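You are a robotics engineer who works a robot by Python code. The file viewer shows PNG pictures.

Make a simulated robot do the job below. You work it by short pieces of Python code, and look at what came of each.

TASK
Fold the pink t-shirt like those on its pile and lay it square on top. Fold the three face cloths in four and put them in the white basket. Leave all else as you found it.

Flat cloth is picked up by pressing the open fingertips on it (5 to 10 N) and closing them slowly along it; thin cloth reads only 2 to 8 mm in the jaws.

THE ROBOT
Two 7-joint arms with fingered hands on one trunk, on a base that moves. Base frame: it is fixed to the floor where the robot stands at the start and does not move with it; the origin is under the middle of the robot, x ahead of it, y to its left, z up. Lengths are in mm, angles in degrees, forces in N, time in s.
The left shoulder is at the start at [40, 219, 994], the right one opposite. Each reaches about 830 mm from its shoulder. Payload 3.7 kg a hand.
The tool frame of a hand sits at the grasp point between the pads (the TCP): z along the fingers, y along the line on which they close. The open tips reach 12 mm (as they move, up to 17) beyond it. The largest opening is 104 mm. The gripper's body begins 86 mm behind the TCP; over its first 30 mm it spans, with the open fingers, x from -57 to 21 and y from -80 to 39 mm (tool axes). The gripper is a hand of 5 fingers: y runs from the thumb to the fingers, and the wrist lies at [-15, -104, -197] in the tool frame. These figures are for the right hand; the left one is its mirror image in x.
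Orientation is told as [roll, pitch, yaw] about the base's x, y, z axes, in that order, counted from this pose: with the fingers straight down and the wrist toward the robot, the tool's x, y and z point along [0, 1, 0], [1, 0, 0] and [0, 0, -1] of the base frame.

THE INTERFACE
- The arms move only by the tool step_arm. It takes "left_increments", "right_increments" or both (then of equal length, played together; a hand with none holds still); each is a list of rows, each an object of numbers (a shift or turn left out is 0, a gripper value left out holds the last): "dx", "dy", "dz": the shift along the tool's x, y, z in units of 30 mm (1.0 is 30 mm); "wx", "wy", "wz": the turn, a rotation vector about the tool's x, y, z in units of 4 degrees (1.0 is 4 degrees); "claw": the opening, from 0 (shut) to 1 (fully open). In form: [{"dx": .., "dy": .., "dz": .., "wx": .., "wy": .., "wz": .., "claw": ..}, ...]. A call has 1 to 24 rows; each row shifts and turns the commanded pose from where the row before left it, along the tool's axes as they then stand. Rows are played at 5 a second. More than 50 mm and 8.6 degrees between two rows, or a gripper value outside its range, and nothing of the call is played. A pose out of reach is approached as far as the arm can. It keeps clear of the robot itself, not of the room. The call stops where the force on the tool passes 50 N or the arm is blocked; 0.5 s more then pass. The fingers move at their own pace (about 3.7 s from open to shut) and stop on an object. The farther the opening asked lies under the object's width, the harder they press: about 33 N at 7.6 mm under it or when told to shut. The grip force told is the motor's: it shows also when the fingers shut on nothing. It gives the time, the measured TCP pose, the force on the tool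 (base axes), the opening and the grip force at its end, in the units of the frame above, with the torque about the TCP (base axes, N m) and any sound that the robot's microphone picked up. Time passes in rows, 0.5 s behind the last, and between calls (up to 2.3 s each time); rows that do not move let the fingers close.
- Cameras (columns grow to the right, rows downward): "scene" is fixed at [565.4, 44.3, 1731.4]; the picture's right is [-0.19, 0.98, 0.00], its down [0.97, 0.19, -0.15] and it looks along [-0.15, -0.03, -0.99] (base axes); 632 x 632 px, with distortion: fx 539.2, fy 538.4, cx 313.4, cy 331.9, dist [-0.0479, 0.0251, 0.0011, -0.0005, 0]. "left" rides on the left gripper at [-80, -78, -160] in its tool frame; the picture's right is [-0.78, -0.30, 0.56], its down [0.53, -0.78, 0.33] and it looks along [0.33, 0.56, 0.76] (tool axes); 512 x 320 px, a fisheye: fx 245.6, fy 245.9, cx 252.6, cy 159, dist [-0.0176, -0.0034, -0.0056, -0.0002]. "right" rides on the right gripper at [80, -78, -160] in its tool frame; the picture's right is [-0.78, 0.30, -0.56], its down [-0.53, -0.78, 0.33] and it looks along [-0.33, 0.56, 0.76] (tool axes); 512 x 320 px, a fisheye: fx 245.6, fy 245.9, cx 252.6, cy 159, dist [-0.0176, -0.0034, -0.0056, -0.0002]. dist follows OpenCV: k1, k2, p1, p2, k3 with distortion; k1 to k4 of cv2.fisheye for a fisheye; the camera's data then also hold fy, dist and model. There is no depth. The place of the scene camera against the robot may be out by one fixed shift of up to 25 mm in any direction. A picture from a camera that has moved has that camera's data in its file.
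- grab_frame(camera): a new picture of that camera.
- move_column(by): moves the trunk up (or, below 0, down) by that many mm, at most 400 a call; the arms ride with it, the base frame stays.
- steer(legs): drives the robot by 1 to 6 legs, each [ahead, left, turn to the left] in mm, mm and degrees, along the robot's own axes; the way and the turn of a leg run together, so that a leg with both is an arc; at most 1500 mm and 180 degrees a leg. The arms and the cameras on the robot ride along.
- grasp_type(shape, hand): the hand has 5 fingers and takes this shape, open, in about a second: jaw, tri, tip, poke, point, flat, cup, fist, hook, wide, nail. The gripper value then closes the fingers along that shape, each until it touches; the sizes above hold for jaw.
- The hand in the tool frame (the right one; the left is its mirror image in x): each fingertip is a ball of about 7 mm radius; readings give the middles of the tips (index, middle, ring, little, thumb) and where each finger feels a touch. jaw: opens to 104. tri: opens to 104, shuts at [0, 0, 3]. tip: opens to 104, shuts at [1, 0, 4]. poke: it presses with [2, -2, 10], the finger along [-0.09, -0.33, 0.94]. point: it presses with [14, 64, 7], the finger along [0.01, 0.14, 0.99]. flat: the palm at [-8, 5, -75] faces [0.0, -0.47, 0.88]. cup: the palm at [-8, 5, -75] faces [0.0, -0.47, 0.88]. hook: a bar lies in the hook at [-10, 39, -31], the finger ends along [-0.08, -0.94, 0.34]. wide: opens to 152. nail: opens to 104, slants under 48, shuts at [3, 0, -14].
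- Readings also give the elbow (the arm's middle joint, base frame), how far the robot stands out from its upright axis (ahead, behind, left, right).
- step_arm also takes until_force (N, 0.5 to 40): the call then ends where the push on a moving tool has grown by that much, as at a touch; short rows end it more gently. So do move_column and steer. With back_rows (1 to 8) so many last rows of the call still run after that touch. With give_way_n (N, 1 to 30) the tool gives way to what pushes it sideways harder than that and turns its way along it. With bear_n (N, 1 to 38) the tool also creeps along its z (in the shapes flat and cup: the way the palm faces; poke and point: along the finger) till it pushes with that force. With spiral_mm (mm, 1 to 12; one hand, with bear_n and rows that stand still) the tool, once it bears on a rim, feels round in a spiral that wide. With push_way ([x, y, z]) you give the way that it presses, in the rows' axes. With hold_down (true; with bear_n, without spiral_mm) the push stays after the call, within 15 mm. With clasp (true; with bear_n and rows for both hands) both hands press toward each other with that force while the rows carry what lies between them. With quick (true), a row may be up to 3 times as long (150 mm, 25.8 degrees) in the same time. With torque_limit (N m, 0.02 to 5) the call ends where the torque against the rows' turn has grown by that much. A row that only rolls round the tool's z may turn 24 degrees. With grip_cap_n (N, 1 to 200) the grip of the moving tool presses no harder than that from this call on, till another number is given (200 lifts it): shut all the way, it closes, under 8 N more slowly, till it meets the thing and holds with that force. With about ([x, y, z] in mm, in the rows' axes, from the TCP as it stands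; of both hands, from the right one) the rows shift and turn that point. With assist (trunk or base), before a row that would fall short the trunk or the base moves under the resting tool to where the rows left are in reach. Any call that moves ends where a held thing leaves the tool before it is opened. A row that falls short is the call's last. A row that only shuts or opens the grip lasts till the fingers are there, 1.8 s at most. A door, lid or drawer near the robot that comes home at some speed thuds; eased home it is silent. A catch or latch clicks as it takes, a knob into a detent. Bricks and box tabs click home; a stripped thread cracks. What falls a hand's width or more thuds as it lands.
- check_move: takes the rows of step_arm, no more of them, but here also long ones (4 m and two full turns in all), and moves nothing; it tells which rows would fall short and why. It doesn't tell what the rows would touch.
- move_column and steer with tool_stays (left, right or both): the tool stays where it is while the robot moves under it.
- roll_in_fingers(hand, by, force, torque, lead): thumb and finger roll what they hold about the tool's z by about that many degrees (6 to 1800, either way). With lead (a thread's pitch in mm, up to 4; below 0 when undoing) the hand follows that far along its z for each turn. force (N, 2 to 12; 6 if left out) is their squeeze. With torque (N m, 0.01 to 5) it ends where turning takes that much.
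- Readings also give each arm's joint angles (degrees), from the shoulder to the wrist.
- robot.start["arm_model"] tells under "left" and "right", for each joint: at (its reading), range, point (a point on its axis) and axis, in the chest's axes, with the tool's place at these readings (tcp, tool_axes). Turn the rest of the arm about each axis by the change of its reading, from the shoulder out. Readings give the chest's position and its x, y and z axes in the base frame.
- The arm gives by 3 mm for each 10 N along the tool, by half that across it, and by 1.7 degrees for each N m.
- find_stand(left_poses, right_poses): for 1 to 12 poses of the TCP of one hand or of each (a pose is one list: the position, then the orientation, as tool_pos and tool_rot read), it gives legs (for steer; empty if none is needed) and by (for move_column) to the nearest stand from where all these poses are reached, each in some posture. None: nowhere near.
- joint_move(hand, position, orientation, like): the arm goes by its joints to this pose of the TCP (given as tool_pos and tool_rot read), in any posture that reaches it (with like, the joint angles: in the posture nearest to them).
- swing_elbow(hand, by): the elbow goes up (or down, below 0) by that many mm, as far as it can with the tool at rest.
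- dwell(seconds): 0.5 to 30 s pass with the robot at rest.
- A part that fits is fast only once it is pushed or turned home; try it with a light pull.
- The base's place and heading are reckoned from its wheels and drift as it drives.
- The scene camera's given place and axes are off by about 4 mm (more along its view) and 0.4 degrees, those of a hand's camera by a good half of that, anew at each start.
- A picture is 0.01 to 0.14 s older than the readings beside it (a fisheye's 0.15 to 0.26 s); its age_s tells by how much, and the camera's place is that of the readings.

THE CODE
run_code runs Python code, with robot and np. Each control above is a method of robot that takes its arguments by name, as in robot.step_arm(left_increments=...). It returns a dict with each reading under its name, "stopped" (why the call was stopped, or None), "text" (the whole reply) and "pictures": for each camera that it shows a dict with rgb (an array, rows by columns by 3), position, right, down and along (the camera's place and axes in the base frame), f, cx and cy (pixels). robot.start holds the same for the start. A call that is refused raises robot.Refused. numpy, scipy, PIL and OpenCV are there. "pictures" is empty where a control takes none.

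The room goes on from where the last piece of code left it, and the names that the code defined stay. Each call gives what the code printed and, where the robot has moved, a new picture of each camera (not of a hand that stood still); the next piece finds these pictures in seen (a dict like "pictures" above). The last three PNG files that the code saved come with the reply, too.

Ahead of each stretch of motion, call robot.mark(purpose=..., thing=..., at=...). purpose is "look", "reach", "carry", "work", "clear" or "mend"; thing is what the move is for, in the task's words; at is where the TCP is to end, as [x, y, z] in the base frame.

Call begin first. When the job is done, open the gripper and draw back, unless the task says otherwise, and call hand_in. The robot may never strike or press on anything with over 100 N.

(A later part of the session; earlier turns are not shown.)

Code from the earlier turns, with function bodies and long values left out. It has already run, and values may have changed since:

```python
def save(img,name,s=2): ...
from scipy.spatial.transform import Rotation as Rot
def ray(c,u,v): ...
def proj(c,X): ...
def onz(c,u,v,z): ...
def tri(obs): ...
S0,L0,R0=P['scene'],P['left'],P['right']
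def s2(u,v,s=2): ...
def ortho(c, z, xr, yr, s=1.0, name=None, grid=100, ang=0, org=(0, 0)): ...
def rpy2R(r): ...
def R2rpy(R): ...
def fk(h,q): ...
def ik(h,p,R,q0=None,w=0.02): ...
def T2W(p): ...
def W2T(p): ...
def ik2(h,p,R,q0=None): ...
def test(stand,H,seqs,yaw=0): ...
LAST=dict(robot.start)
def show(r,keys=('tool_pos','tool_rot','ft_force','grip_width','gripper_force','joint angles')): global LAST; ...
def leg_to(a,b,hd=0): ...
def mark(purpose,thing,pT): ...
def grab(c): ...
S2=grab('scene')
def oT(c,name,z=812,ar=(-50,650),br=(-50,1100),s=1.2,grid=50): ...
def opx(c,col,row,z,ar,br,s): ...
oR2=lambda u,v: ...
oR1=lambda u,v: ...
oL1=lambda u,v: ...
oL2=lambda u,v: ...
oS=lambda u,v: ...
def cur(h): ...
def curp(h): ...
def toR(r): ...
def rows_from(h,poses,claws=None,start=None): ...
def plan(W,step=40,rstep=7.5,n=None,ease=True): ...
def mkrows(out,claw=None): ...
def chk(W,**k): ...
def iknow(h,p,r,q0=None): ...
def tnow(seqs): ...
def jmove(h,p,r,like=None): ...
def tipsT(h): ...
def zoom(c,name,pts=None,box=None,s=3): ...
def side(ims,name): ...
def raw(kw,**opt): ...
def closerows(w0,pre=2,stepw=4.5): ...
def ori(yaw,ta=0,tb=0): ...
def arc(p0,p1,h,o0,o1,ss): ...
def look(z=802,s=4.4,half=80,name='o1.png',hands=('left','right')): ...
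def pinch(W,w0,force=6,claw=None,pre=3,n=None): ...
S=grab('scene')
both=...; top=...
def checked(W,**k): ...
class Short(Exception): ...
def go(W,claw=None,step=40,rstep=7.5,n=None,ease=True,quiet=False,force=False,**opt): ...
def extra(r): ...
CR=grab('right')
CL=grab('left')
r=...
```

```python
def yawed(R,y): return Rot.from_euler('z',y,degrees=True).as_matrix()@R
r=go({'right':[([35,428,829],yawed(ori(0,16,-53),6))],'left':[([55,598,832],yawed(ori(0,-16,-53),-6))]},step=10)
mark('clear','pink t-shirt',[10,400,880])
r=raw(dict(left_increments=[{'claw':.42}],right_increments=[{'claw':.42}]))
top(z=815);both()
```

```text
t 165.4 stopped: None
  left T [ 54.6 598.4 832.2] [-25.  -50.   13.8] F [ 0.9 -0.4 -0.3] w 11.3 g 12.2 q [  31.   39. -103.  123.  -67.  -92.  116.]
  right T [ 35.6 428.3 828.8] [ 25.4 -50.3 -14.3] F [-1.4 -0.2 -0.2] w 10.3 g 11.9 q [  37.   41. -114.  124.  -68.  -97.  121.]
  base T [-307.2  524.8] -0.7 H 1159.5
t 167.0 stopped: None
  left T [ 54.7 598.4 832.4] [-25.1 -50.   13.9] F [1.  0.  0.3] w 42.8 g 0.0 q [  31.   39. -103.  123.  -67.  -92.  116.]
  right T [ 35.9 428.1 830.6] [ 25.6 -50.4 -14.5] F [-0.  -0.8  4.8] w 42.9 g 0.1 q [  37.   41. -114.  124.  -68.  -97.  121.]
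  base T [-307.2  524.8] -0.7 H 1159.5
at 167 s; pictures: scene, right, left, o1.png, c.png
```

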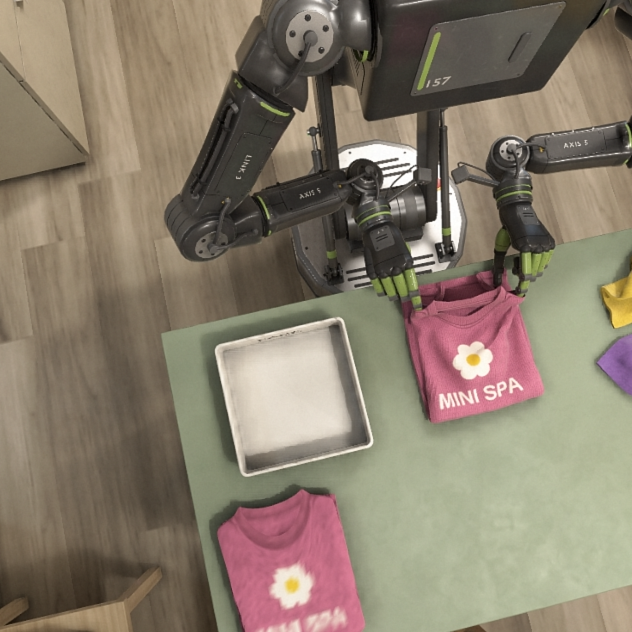

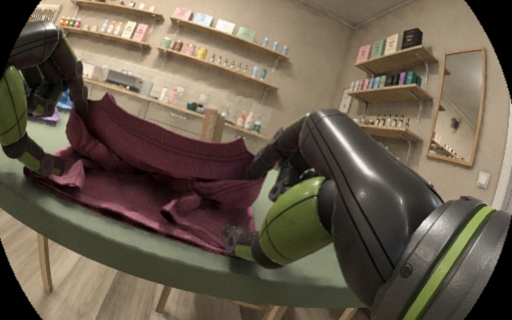

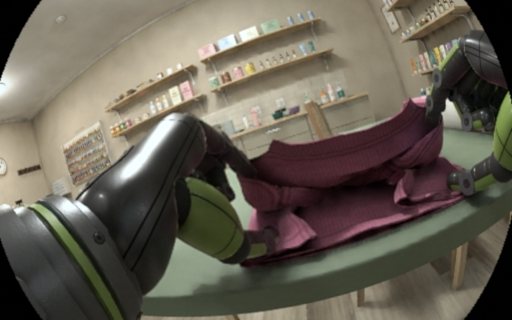

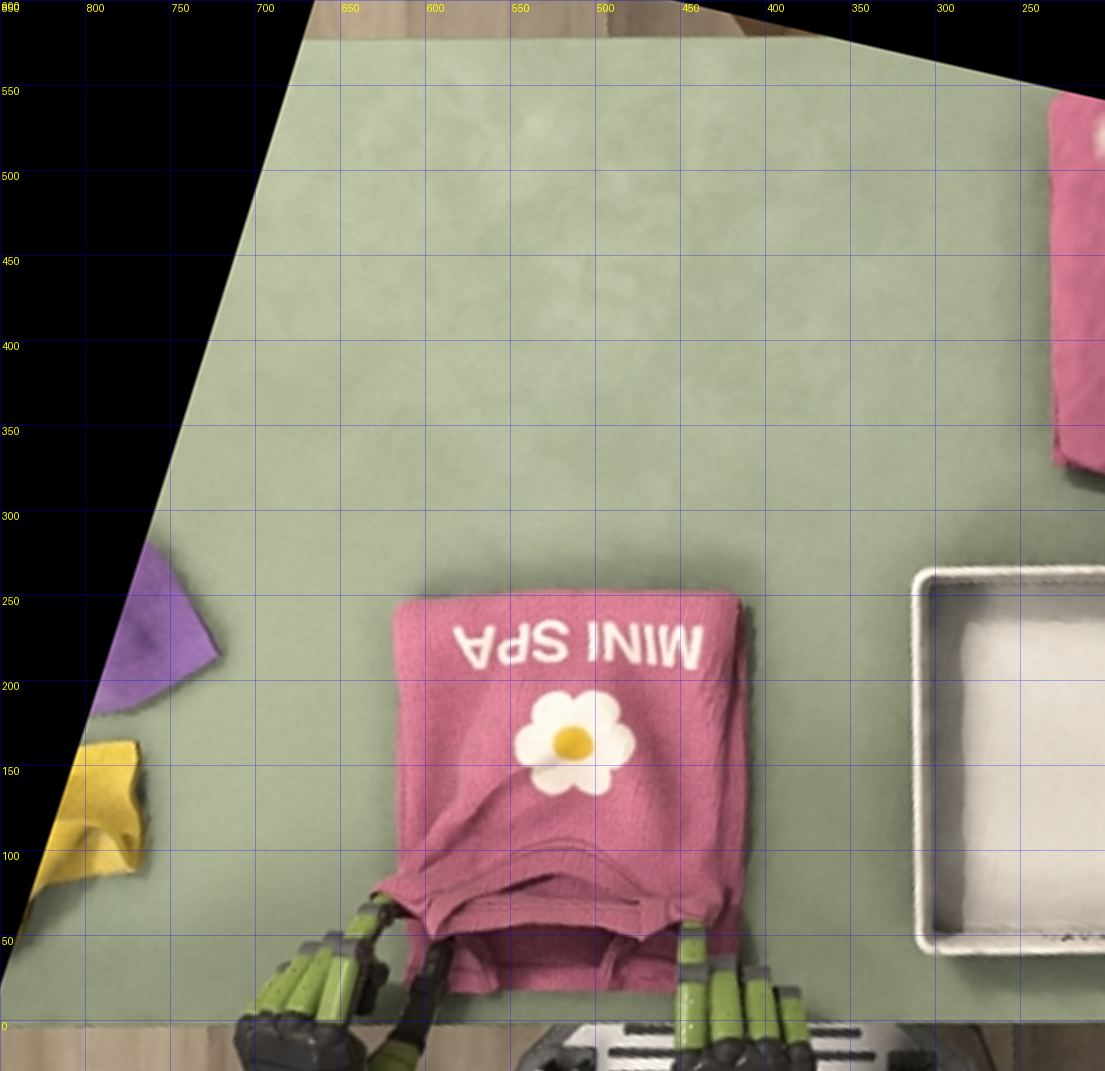

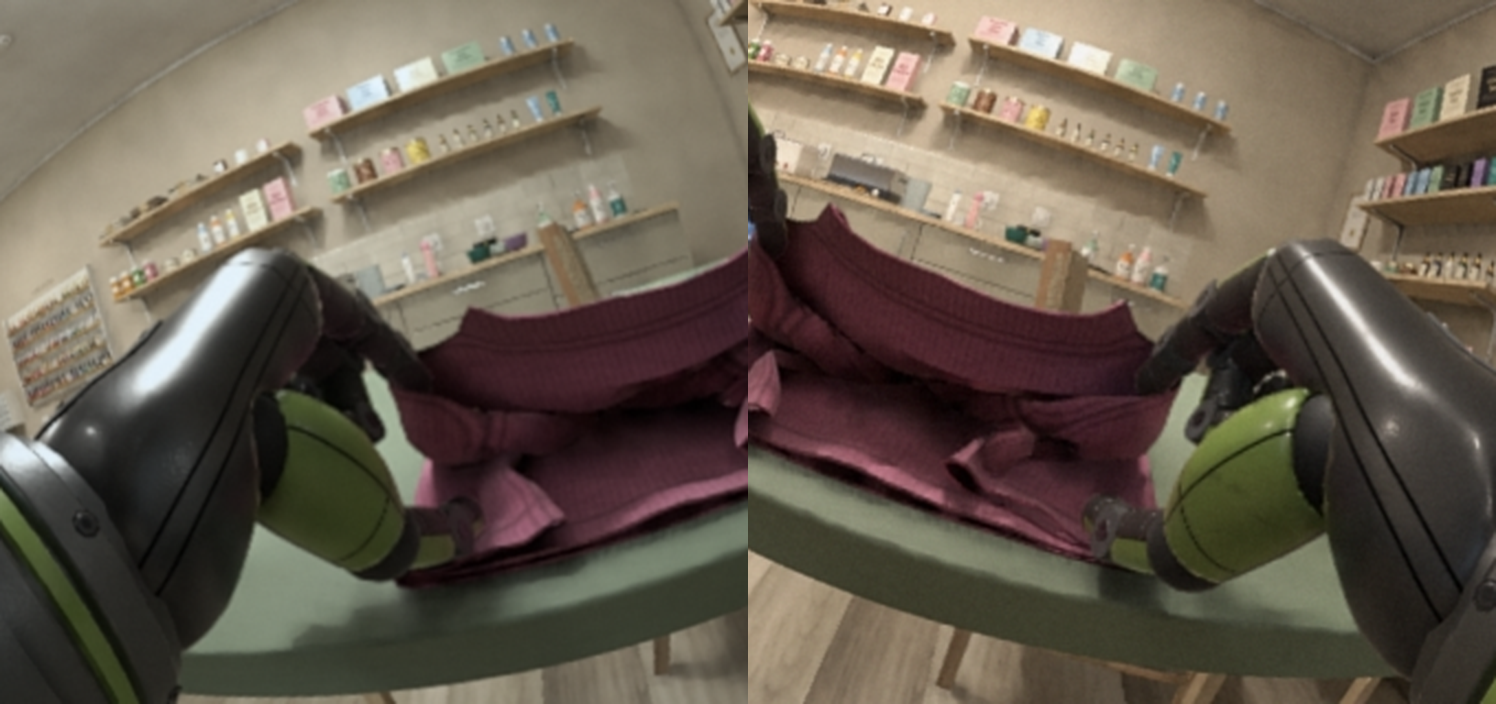

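```python
r=go({'right':[([26,426,839],None),([-2,415,843],None),([5,385,900],yawed(ori(0,16,-45),6)),([150,370,930],ori(0,16,-15))],
      'left':[([45,600,841],None),([14,612,845],None),([20,645,903],yawed(ori(0,-16,-45),-6)),([165,680,933],ori(0,-16,-15))]},step=32)
top(z=820);both()
```

```text
CHECK: 10 left hand would fall short: row 4, 5, 6, 7, 8, 9, 10 (row 4: joint 4 at its end (1 is at the shoulder); short by 7.0 mm and 1.0 degrees; another posture of the arm reaches the last pose; with assist the robot looks for a place from which the rows are in reach)
right hand would fall short: row 4, 5, 6, 7, 8, 9, 10 (row 4: joint 4 at its end (1 is at the shoulder); short by 9.0 mm and 1.0 degrees; another posture of the arm reaches the last pose; with assist the robot looks for a place from which the rows are in reach)
Traceback (most recent call last):
  File "code65", line 2, in <module>
    r=go({'right':[([26,426,839],None),([-2,415,843],None),([5,385,900],yawed(ori(0,16,-45),6)),([150,370,930],ori(0,16,-15))],
  File "code43", line 12, in go
    if not force and not checked(W,step=step,rstep=rstep,n=n,ease=ease): raise Short('not moved')
                                                                         ^^^^^^^^^^^^^^^^^^^^^^^^
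Short: not moved
at 167 s; pictures: scene
```

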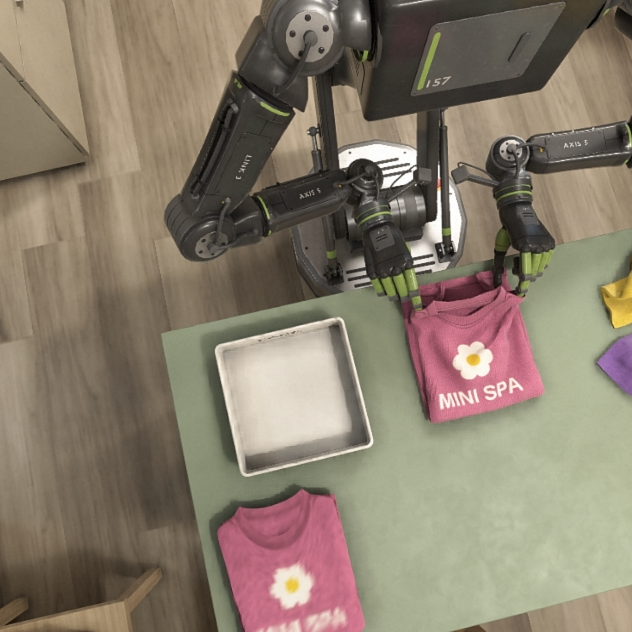

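```python
r=go({'right':[([26,425,838],None),([6,402,840],None),([70,380,880],yawed(ori(0,14,-48),4)),([215,385,915],ori(0,16,-12))],
      'left':[([45,601,840],None),([22,626,842],None),([85,660,883],yawed(ori(0,-14,-48),-4)),([230,670,918],ori(0,-16,-12))]},step=32)
top(z=820);both()
```

```text
t 169.7 stopped: None
  left T [230.4 670.1 918.3] [-16.4 -11.6   3.4] F [ 0.6 -0.1 -0.4] w 43.2 g 0.0 q [ 73.  53. -86. 116.  32. -58.  86.]
  right T [215.3 385.7 912.9] [ 16.4 -11.3  -3.2] F [-0.4 -0.4 -0.5] w 43.9 g 0.0 q [ 79.  52. -94. 118.  31. -56.  91.]
  base T [-307.2  524.9] -0.7 H 1159.5
at 170 s; pictures: scene, right, left, o1.png, c.png
```

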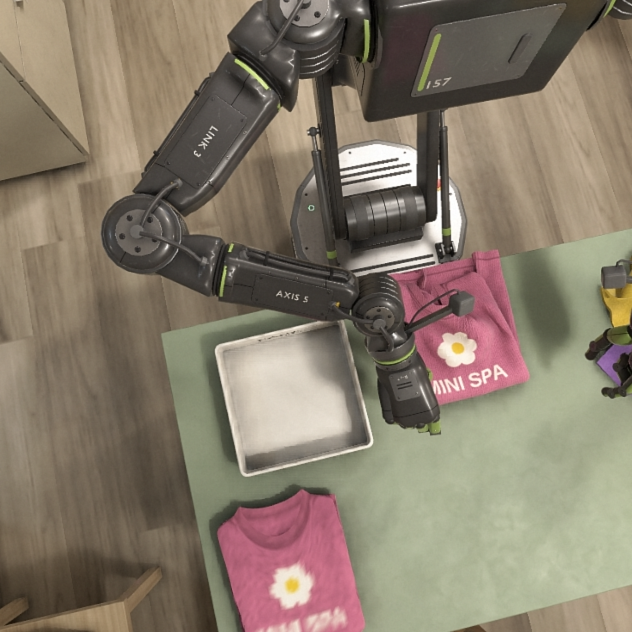

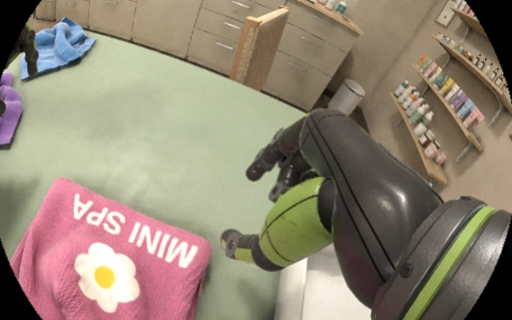

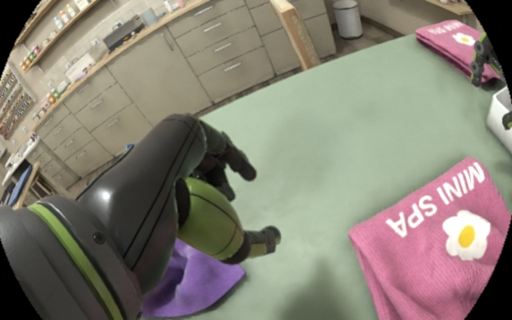

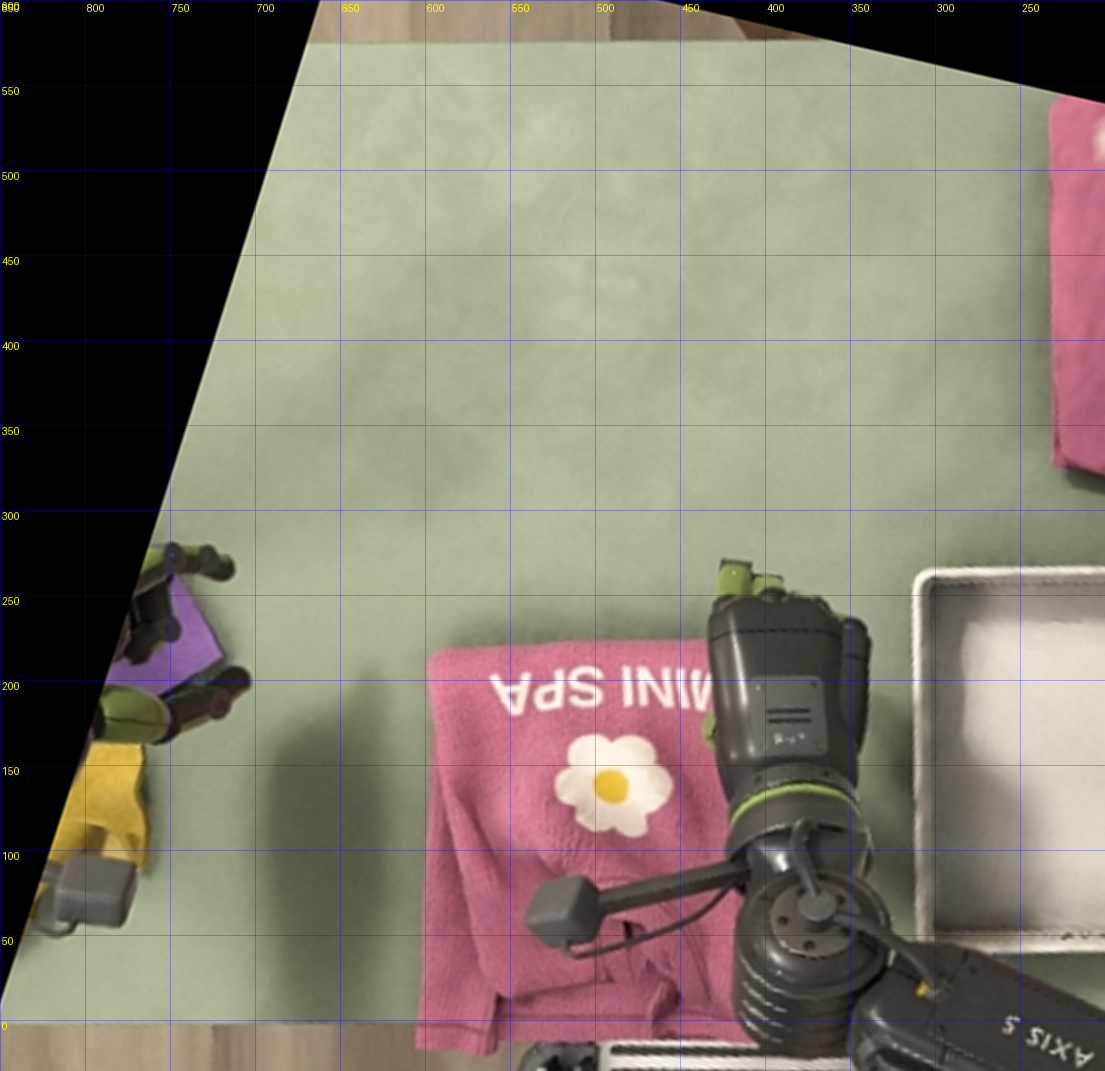

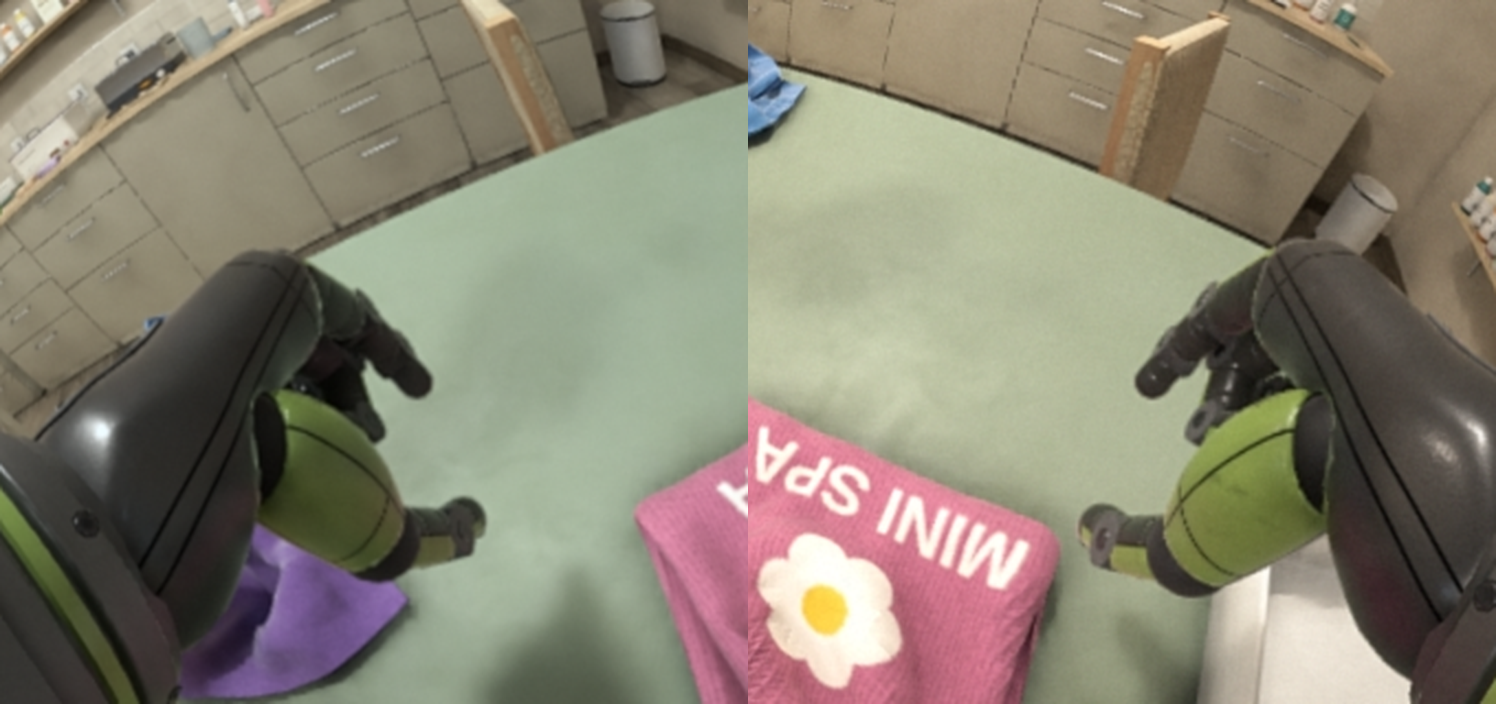

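```python
oT(S,'o1.png',z=822,ar=(-50,260),br=(340,640),s=3.6)
side([oT(CL,None,z=822,ar=(-50,260),br=(340,640),s=2.4),oT(CR,None,z=822,ar=(-50,260),br=(340,640),s=2.4)],'o2.png')
```

```text
at 170 s; pictures: o1.png, o2.png
```

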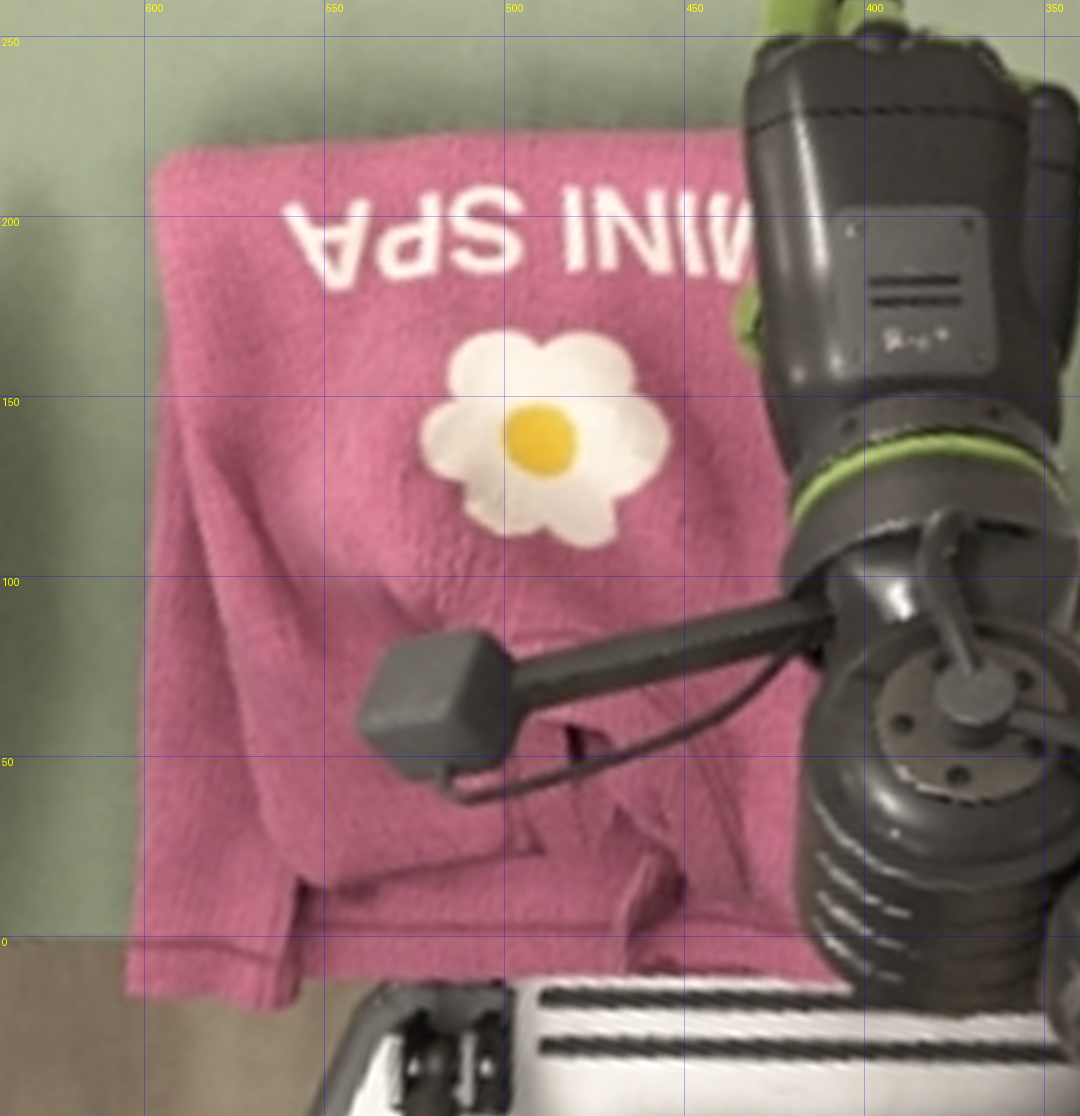

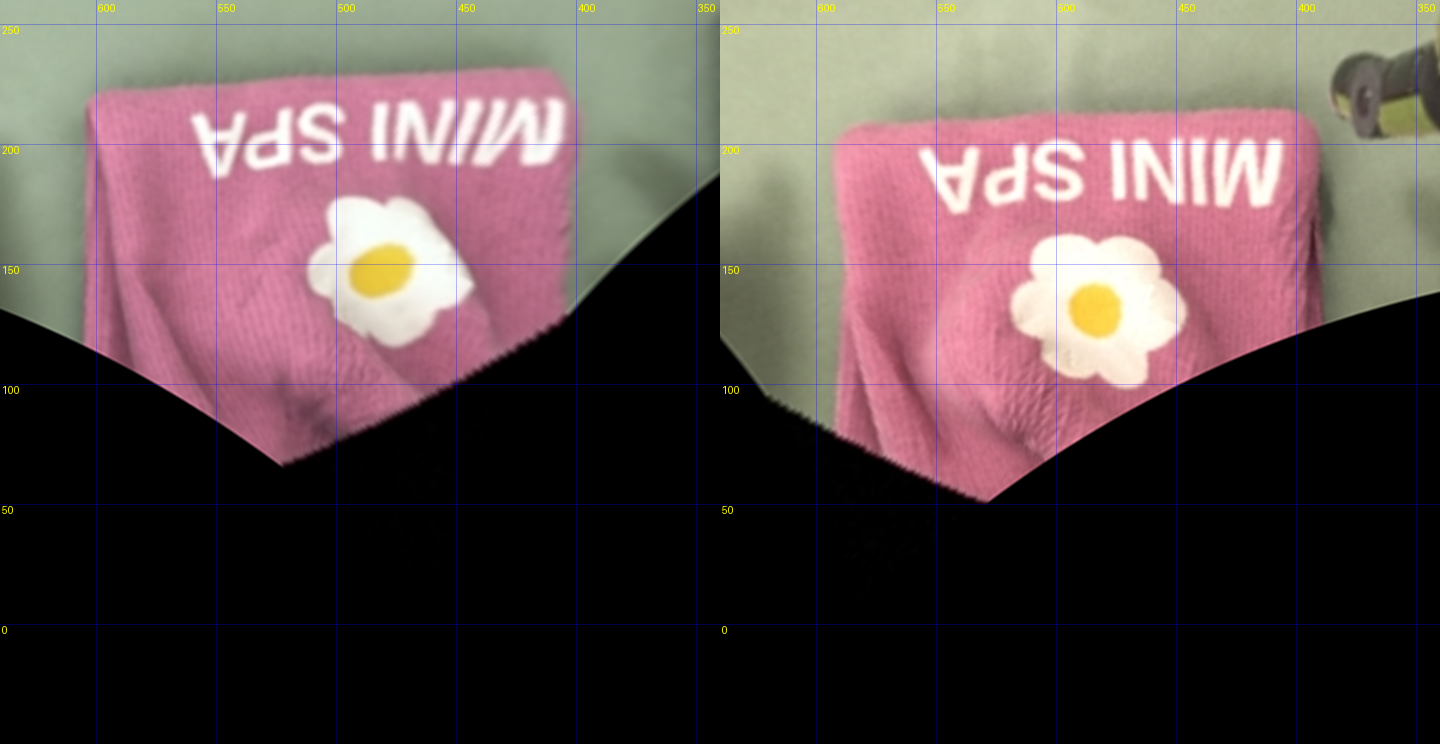

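```python
print('leg foot',W2T(onz(R0,*s2(341,622,3),0)).round(0), W2T(onz(R0,*s2(352,618,3),0)).round(0))
for u,v in [(360,435),(418,443),(345,520),(385,520)]:
    print([W2T(onz(R0,*s2(u,v,3),z)).round(0) for z in (250,500,700)])
# base outline from the scene picture
for u,v in [(296,240),(472,236),(380,160)]:
    print(W2T(onz(S2,u,v,230)).round(0))
def testB(stand,H,seqs,yaw=0):
    Rz=Rot.from_euler('z',yaw,degrees=True).as_matrix(); o=np.array([stand[0],stand[1],H])
    for h,seq in seqs.items():
        for p,R in seq:
            q,e=ik2(h,Rz.T@(np.array(p,float)-o),Rz.T@R); print(h[0],p,'err %.1f'%e,q.round(0))
for st,H,y in [((-205,215),1070,0),((-215,240),1070,-10)]:
    print(st,H,y)
    testB(st,H,{'right':[([530,55,850],ori(0,16,0)),([530,55,850],ori(0,16,-10)),([340,55,1100],ori(0,16,0))],'left':[([540,220,850],ori(0,-16,0)),([540,220,850],ori(0,-16,-10)),([350,220,1100],ori(0,-16,0))]},y)
```

```text
leg foot [17. 28.  0.] [26. 11.  0.]
[array([217.,  41., 250.]), array([112.,  43., 500.]), array([ 27.,  44., 700.])]
[array([222., -38., 250.]), array([115., -15., 500.]), array([ 30.,   4., 700.])]
[array([103.,  42., 250.]), array([ 29.,  44., 500.]), array([-30.,  45., 700.])]
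[array([112.,  -9., 250.]), array([ 36.,   7., 500.]), array([-25.,  19., 700.])]
[-306.  287.  230.]
[-207.  790.  230.]
[-495.  585.  230.]
(-205, 215) 1070 0
r [530, 55, 850] err 0.0 [ 84.  18. -82.  37.  83. -49.  23.]
r [530, 55, 850] err 0.0 [ 81.  26. -83.  55.  66. -41.  42.]
r [340, 55, 1100] err 0.0 [106.  43. -73.  91.  83. -83.  55.]
l [540, 220, 850] err 5.5 [ 85. -10. -75.   8.  75. -47.  22.]
l [540, 220, 850] err 0.0 [ 84.   3. -89.  38.  63. -41.  53.]
l [350, 220, 1100] err 0.0 [110.  21. -78.  82.  79. -82.  69.]
(-215, 240) 1070 -10
r [530, 55, 850] err 21.5 [ 85.  -4. -66.   8.  80. -46.   1.]
r [530, 55, 850] err 0.0 [ 83.   0. -79.  16.  88. -38.   8.]
r [340, 55, 1100] err 0.0 [107.  31. -75.  78.  86. -78.  45.]
l [540, 220, 850] err 0.0 [ 86.  10. -87.  33.  75. -49.  43.]
l [540, 220, 850] err 0.0 [ 83.  17. -86.  51.  53. -46.  64.]
l [350, 220, 1100] err 0.0 [110.  30. -78.  88.  76. -86.  74.]
at 170 s; pictures: none, as the robot has not moved
```

```python
mark('reach','pink t-shirt (the fold\'s two corners)',[198,412,812])
r=go({'right':[([200,409,862],ori(0,16,11))],'left':[([209,586,865],ori(0,-16,11))]},claw=38,step=25)
look(z=815); top(z=820,name='o2.png')
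```

```text
t 171.5 stopped: None
  left T [208.7 586.4 865. ] [-16.4  10.7  -3.3] F [ 0.1  0.2 -0.1] w 39.3 g 0.0 q [ 76.  37. -89. 100.  59. -61.  74.]
  right T [200.6 408.6 861.3] [16.4 10.6  3. ] F [ 0.4 -0.1 -0.9] w 38.9 g 0.0 q [ 82.  44. -98. 102.  63. -53.  71.]
  base T [-307.2  524.9] -0.7 H 1159.6
at 172 s; pictures: scene, right, left, o1.png, o2.png
```

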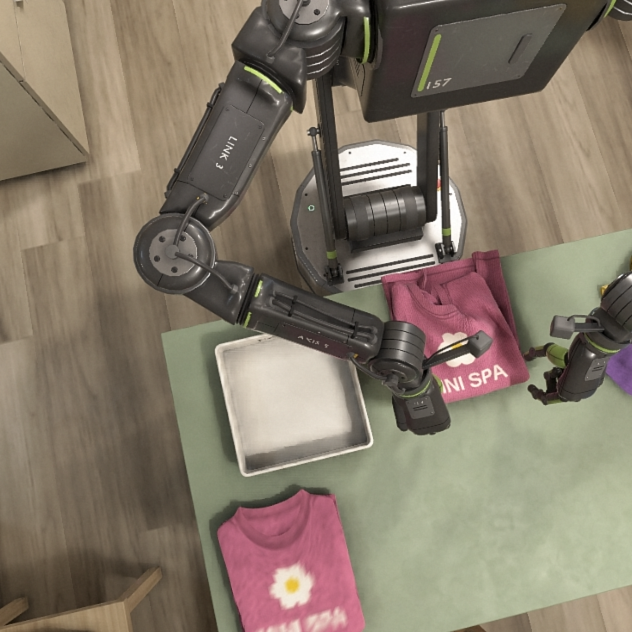

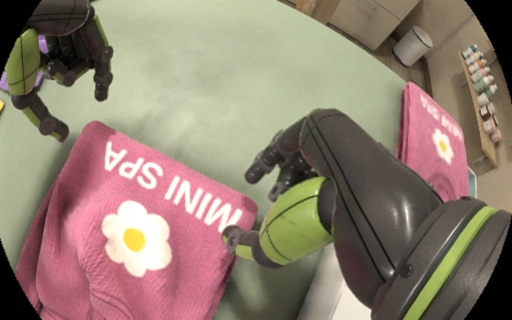

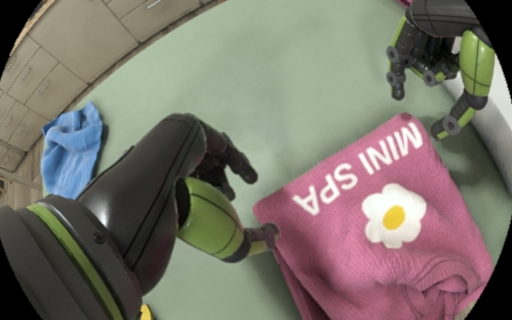

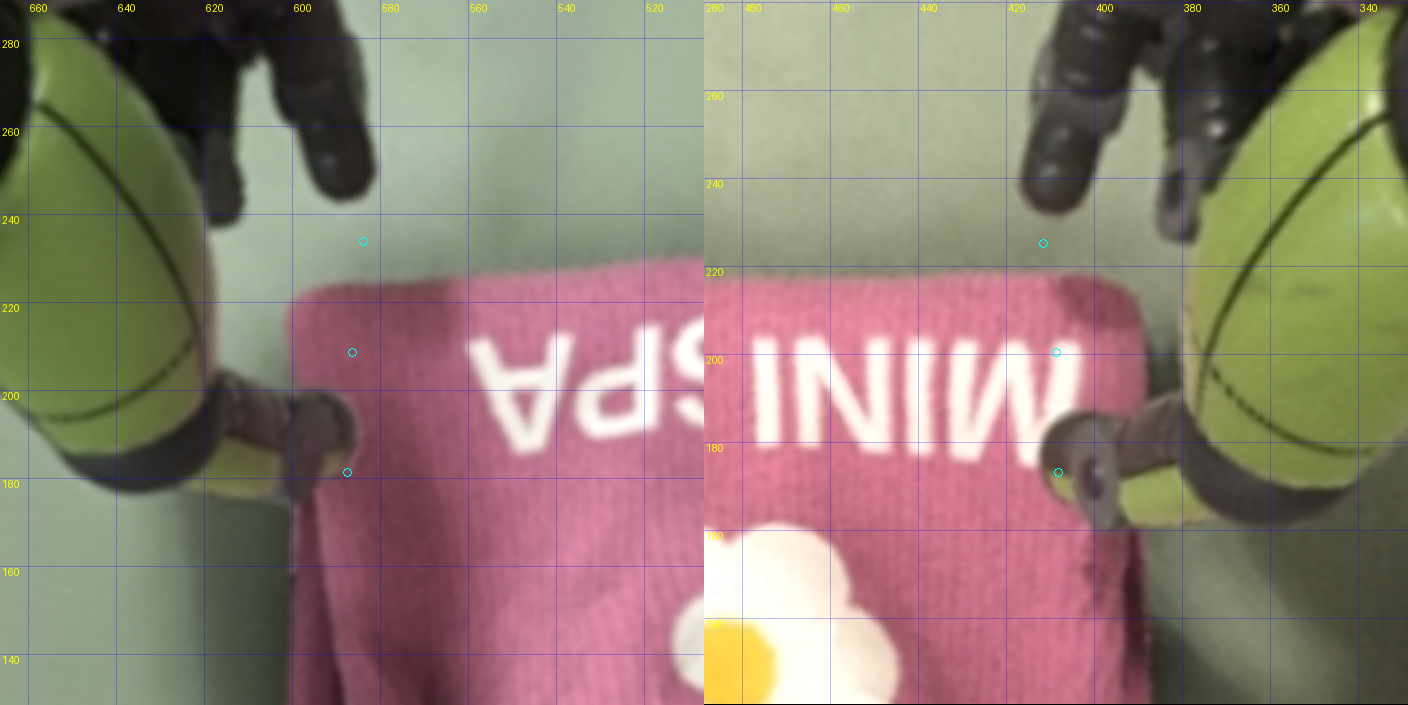

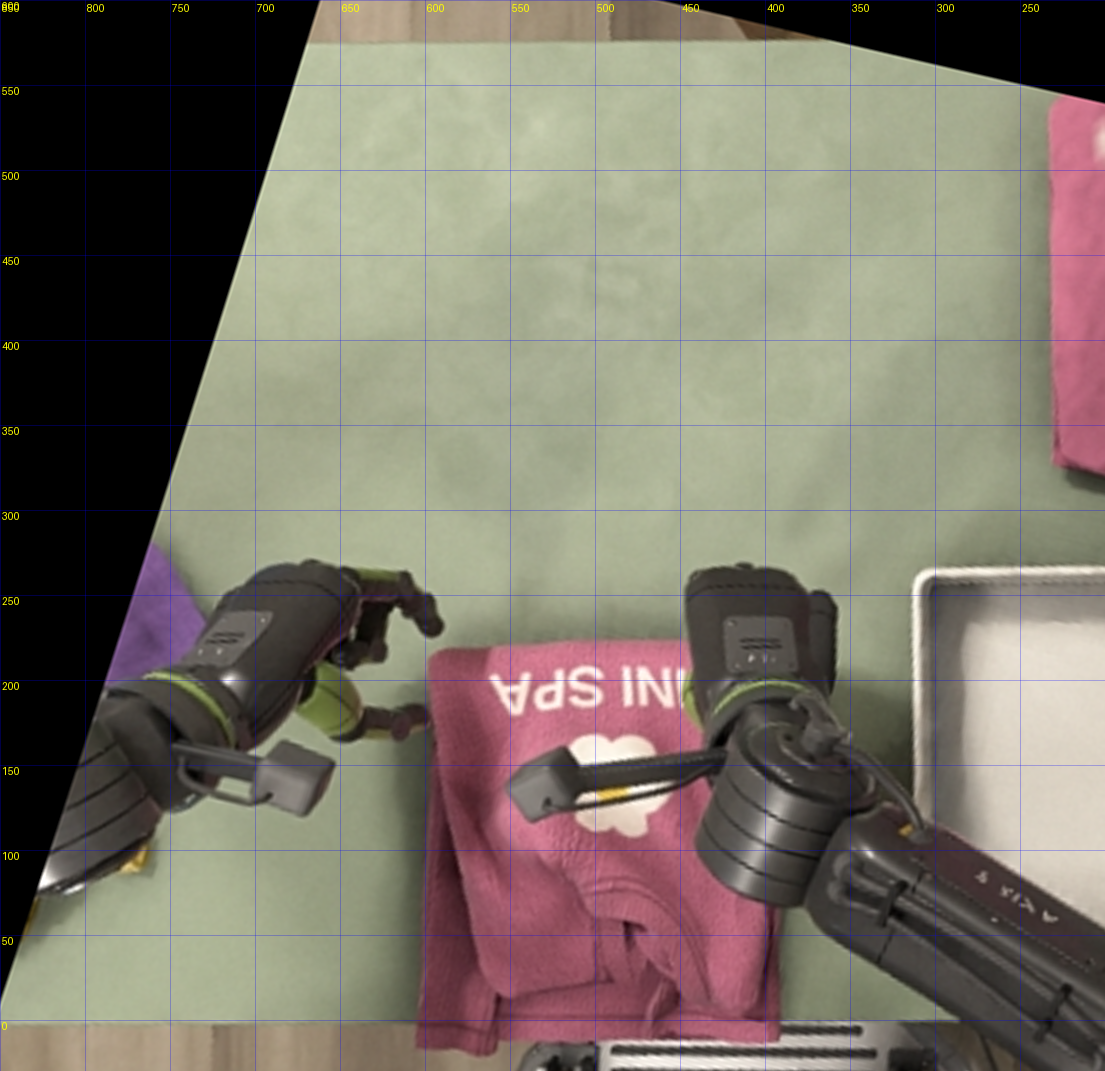

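```python
mark('work','pink t-shirt (pinch the fold)',[201,410,812])
r=pinch({'right':[([203,409,835],None),([203,409,819],None)],'left':[([209,583,838],None),([209,583,822],None)]},38,pre=4,force=8)
print(LAST['right_fingertips'],LAST['left_fingertips'])
mark('carry','pink t-shirt',[530,55,850])
r=go({'right':[([212,409,850],None),([225,409,890],ori(0,16,6))],'left':[([220,583,853],None),([236,583,893],ori(0,-16,6))]},step=18)
top(z=820);both()
```

```text
t 176.8 stopped: None
  left T [207.  577.5 812.5] [-16.5  10.6  -3.3] F [-1.4  0.8  9.1] w 13.0 g 12.2 q [ 70.  34. -90.  96.  53. -56.  75.]
  right T [200.1 414.1 807.6] [16.7 10.4  3.1] F [-1.3 -1.4  9.5] w 15.5 g 11.8 q [ 76.  41. -98.  98.  57. -48.  72.]
  base T [-307.2  524.9] -0.7 H 1159.5
[[1.2, 9.0, 1.8], [-8.2, -2.5, -57.2], [-25.0, -5.2, -65.0], [-37.0, -6.3, -68.9], [2.3, -11.2, 1.9]] [[-2.8, 7.5, 1.7], [9.2, -3.3, -57.4], [24.5, -6.3, -64.5], [37.4, -5.8, -69.7], [-1.0, -11.6, 2.4]]
t 178.8 stopped: None
  left T [235.8 583.5 887.8] [-16.    5.7  -1.4] F [ 0.1 -0.5 -0.1] w 9.8 g 4.9 q [ 78.  36. -87.  99.  55. -62.  76.]
  right T [224.4 409.5 885. ] [15.6  6.2  1.6] F [ 0.1  0.2 -0.6] w 11.2 g 5.6 q [ 84.  43. -96. 102.  60. -54.  72.]
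  base T [-307.2  524.9] -0.7 H 1158.4
at 179 s; pictures: scene, right, left, o1.png, c.png
```

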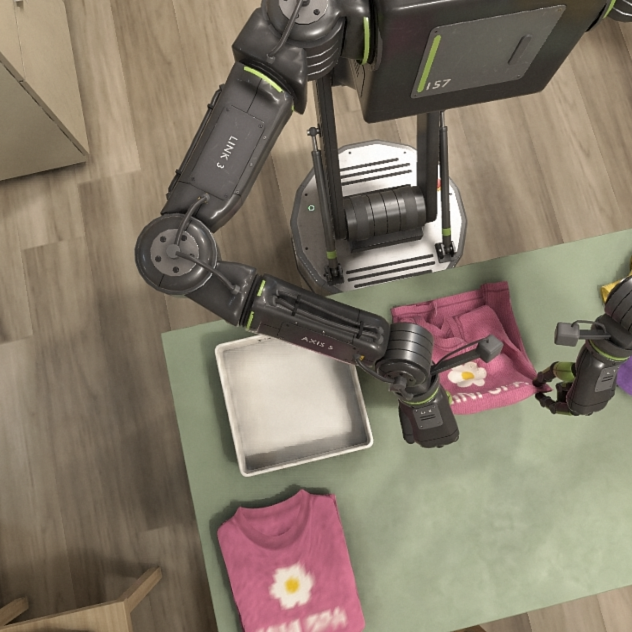

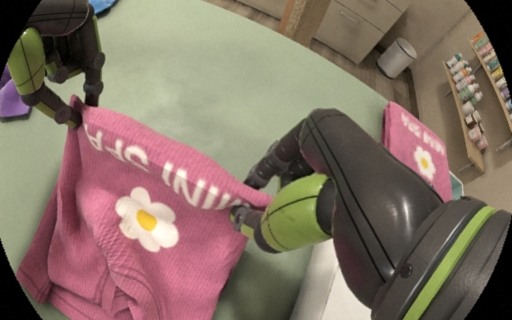

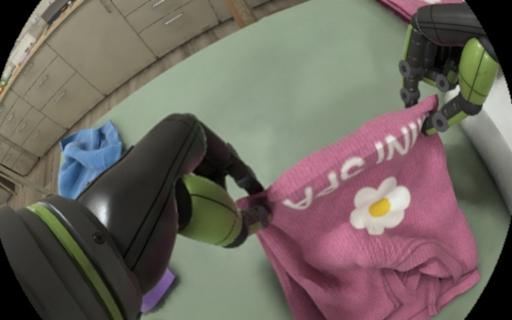

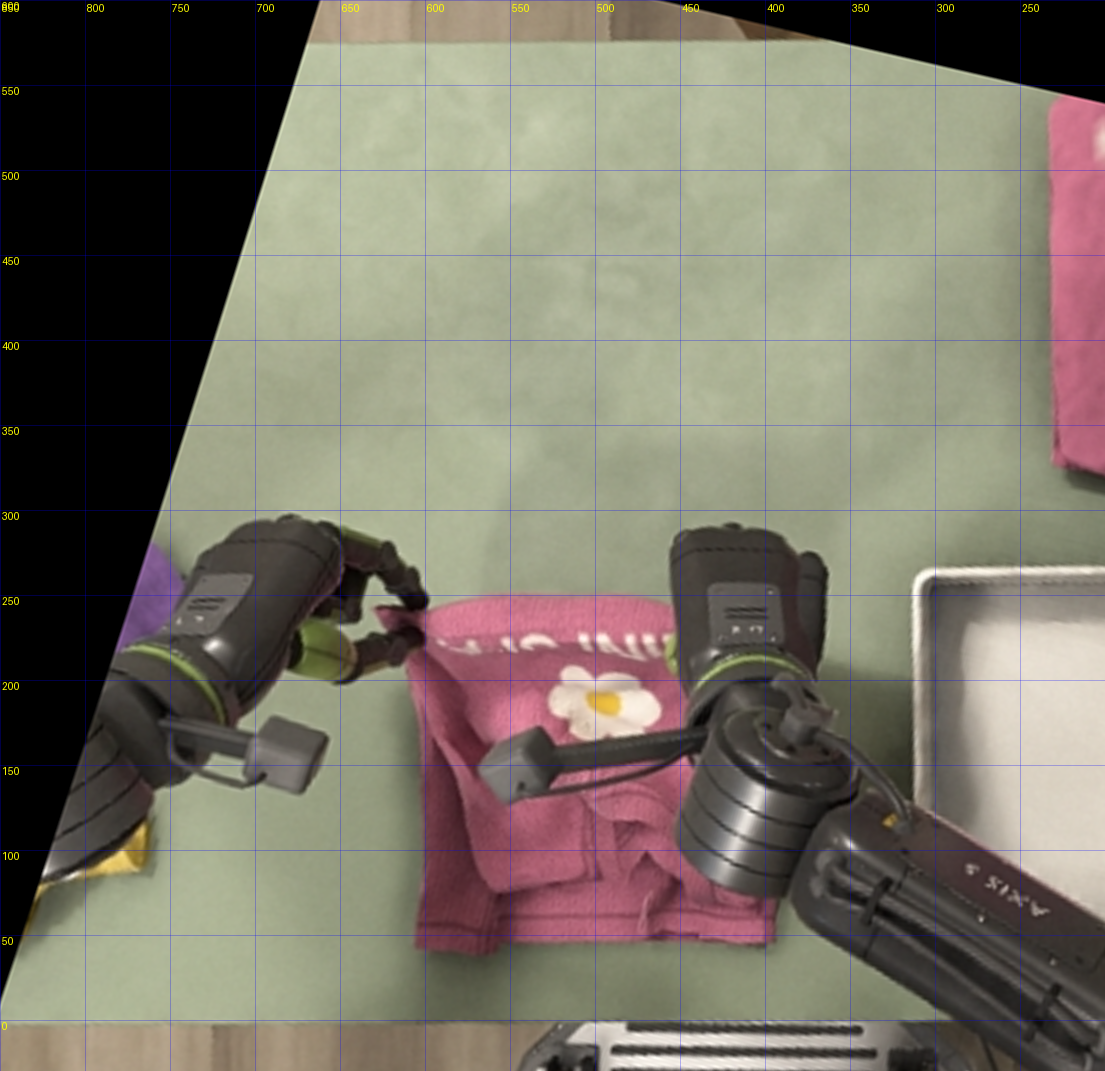

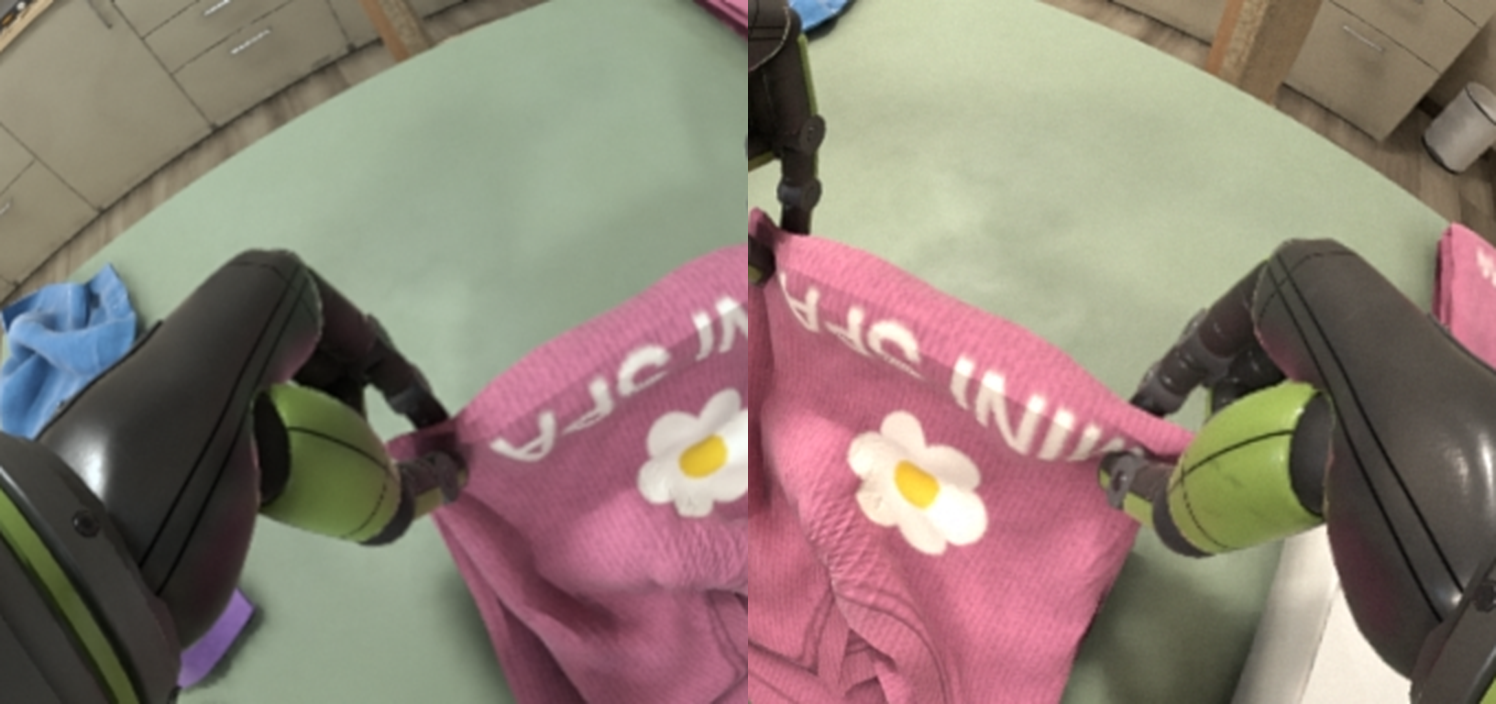

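```python
r=go({'right':[([238,410,990],ori(0,16,3)),([232,410,1115],ori(0,16,0))],'left':[([249,582,993],ori(0,-16,3)),([243,582,1118],ori(0,-16,0))]},step=26)
top(z=820);both()
```

```text
t 181.9 stopped: None
  left T [ 242.6  581.8 1117.9] [-15.6   0.1  -0.2] F [-0.1 -0.5 -0.7] w 9.9 g 5.8 q [ 99.  33. -75.  97.  72. -81.  70.]
  right T [ 230.1  409.7 1115. ] [16.1 -0.2  0.1] F [ 0.4  0.1 -0.8] w 11.2 g 5.0 q [106.  43. -84. 102.  79. -72.  67.]
  base T [-307.2  524.9] -0.7 H 1159.8
at 183 s; pictures: scene, right, left, o1.png, c.png
```

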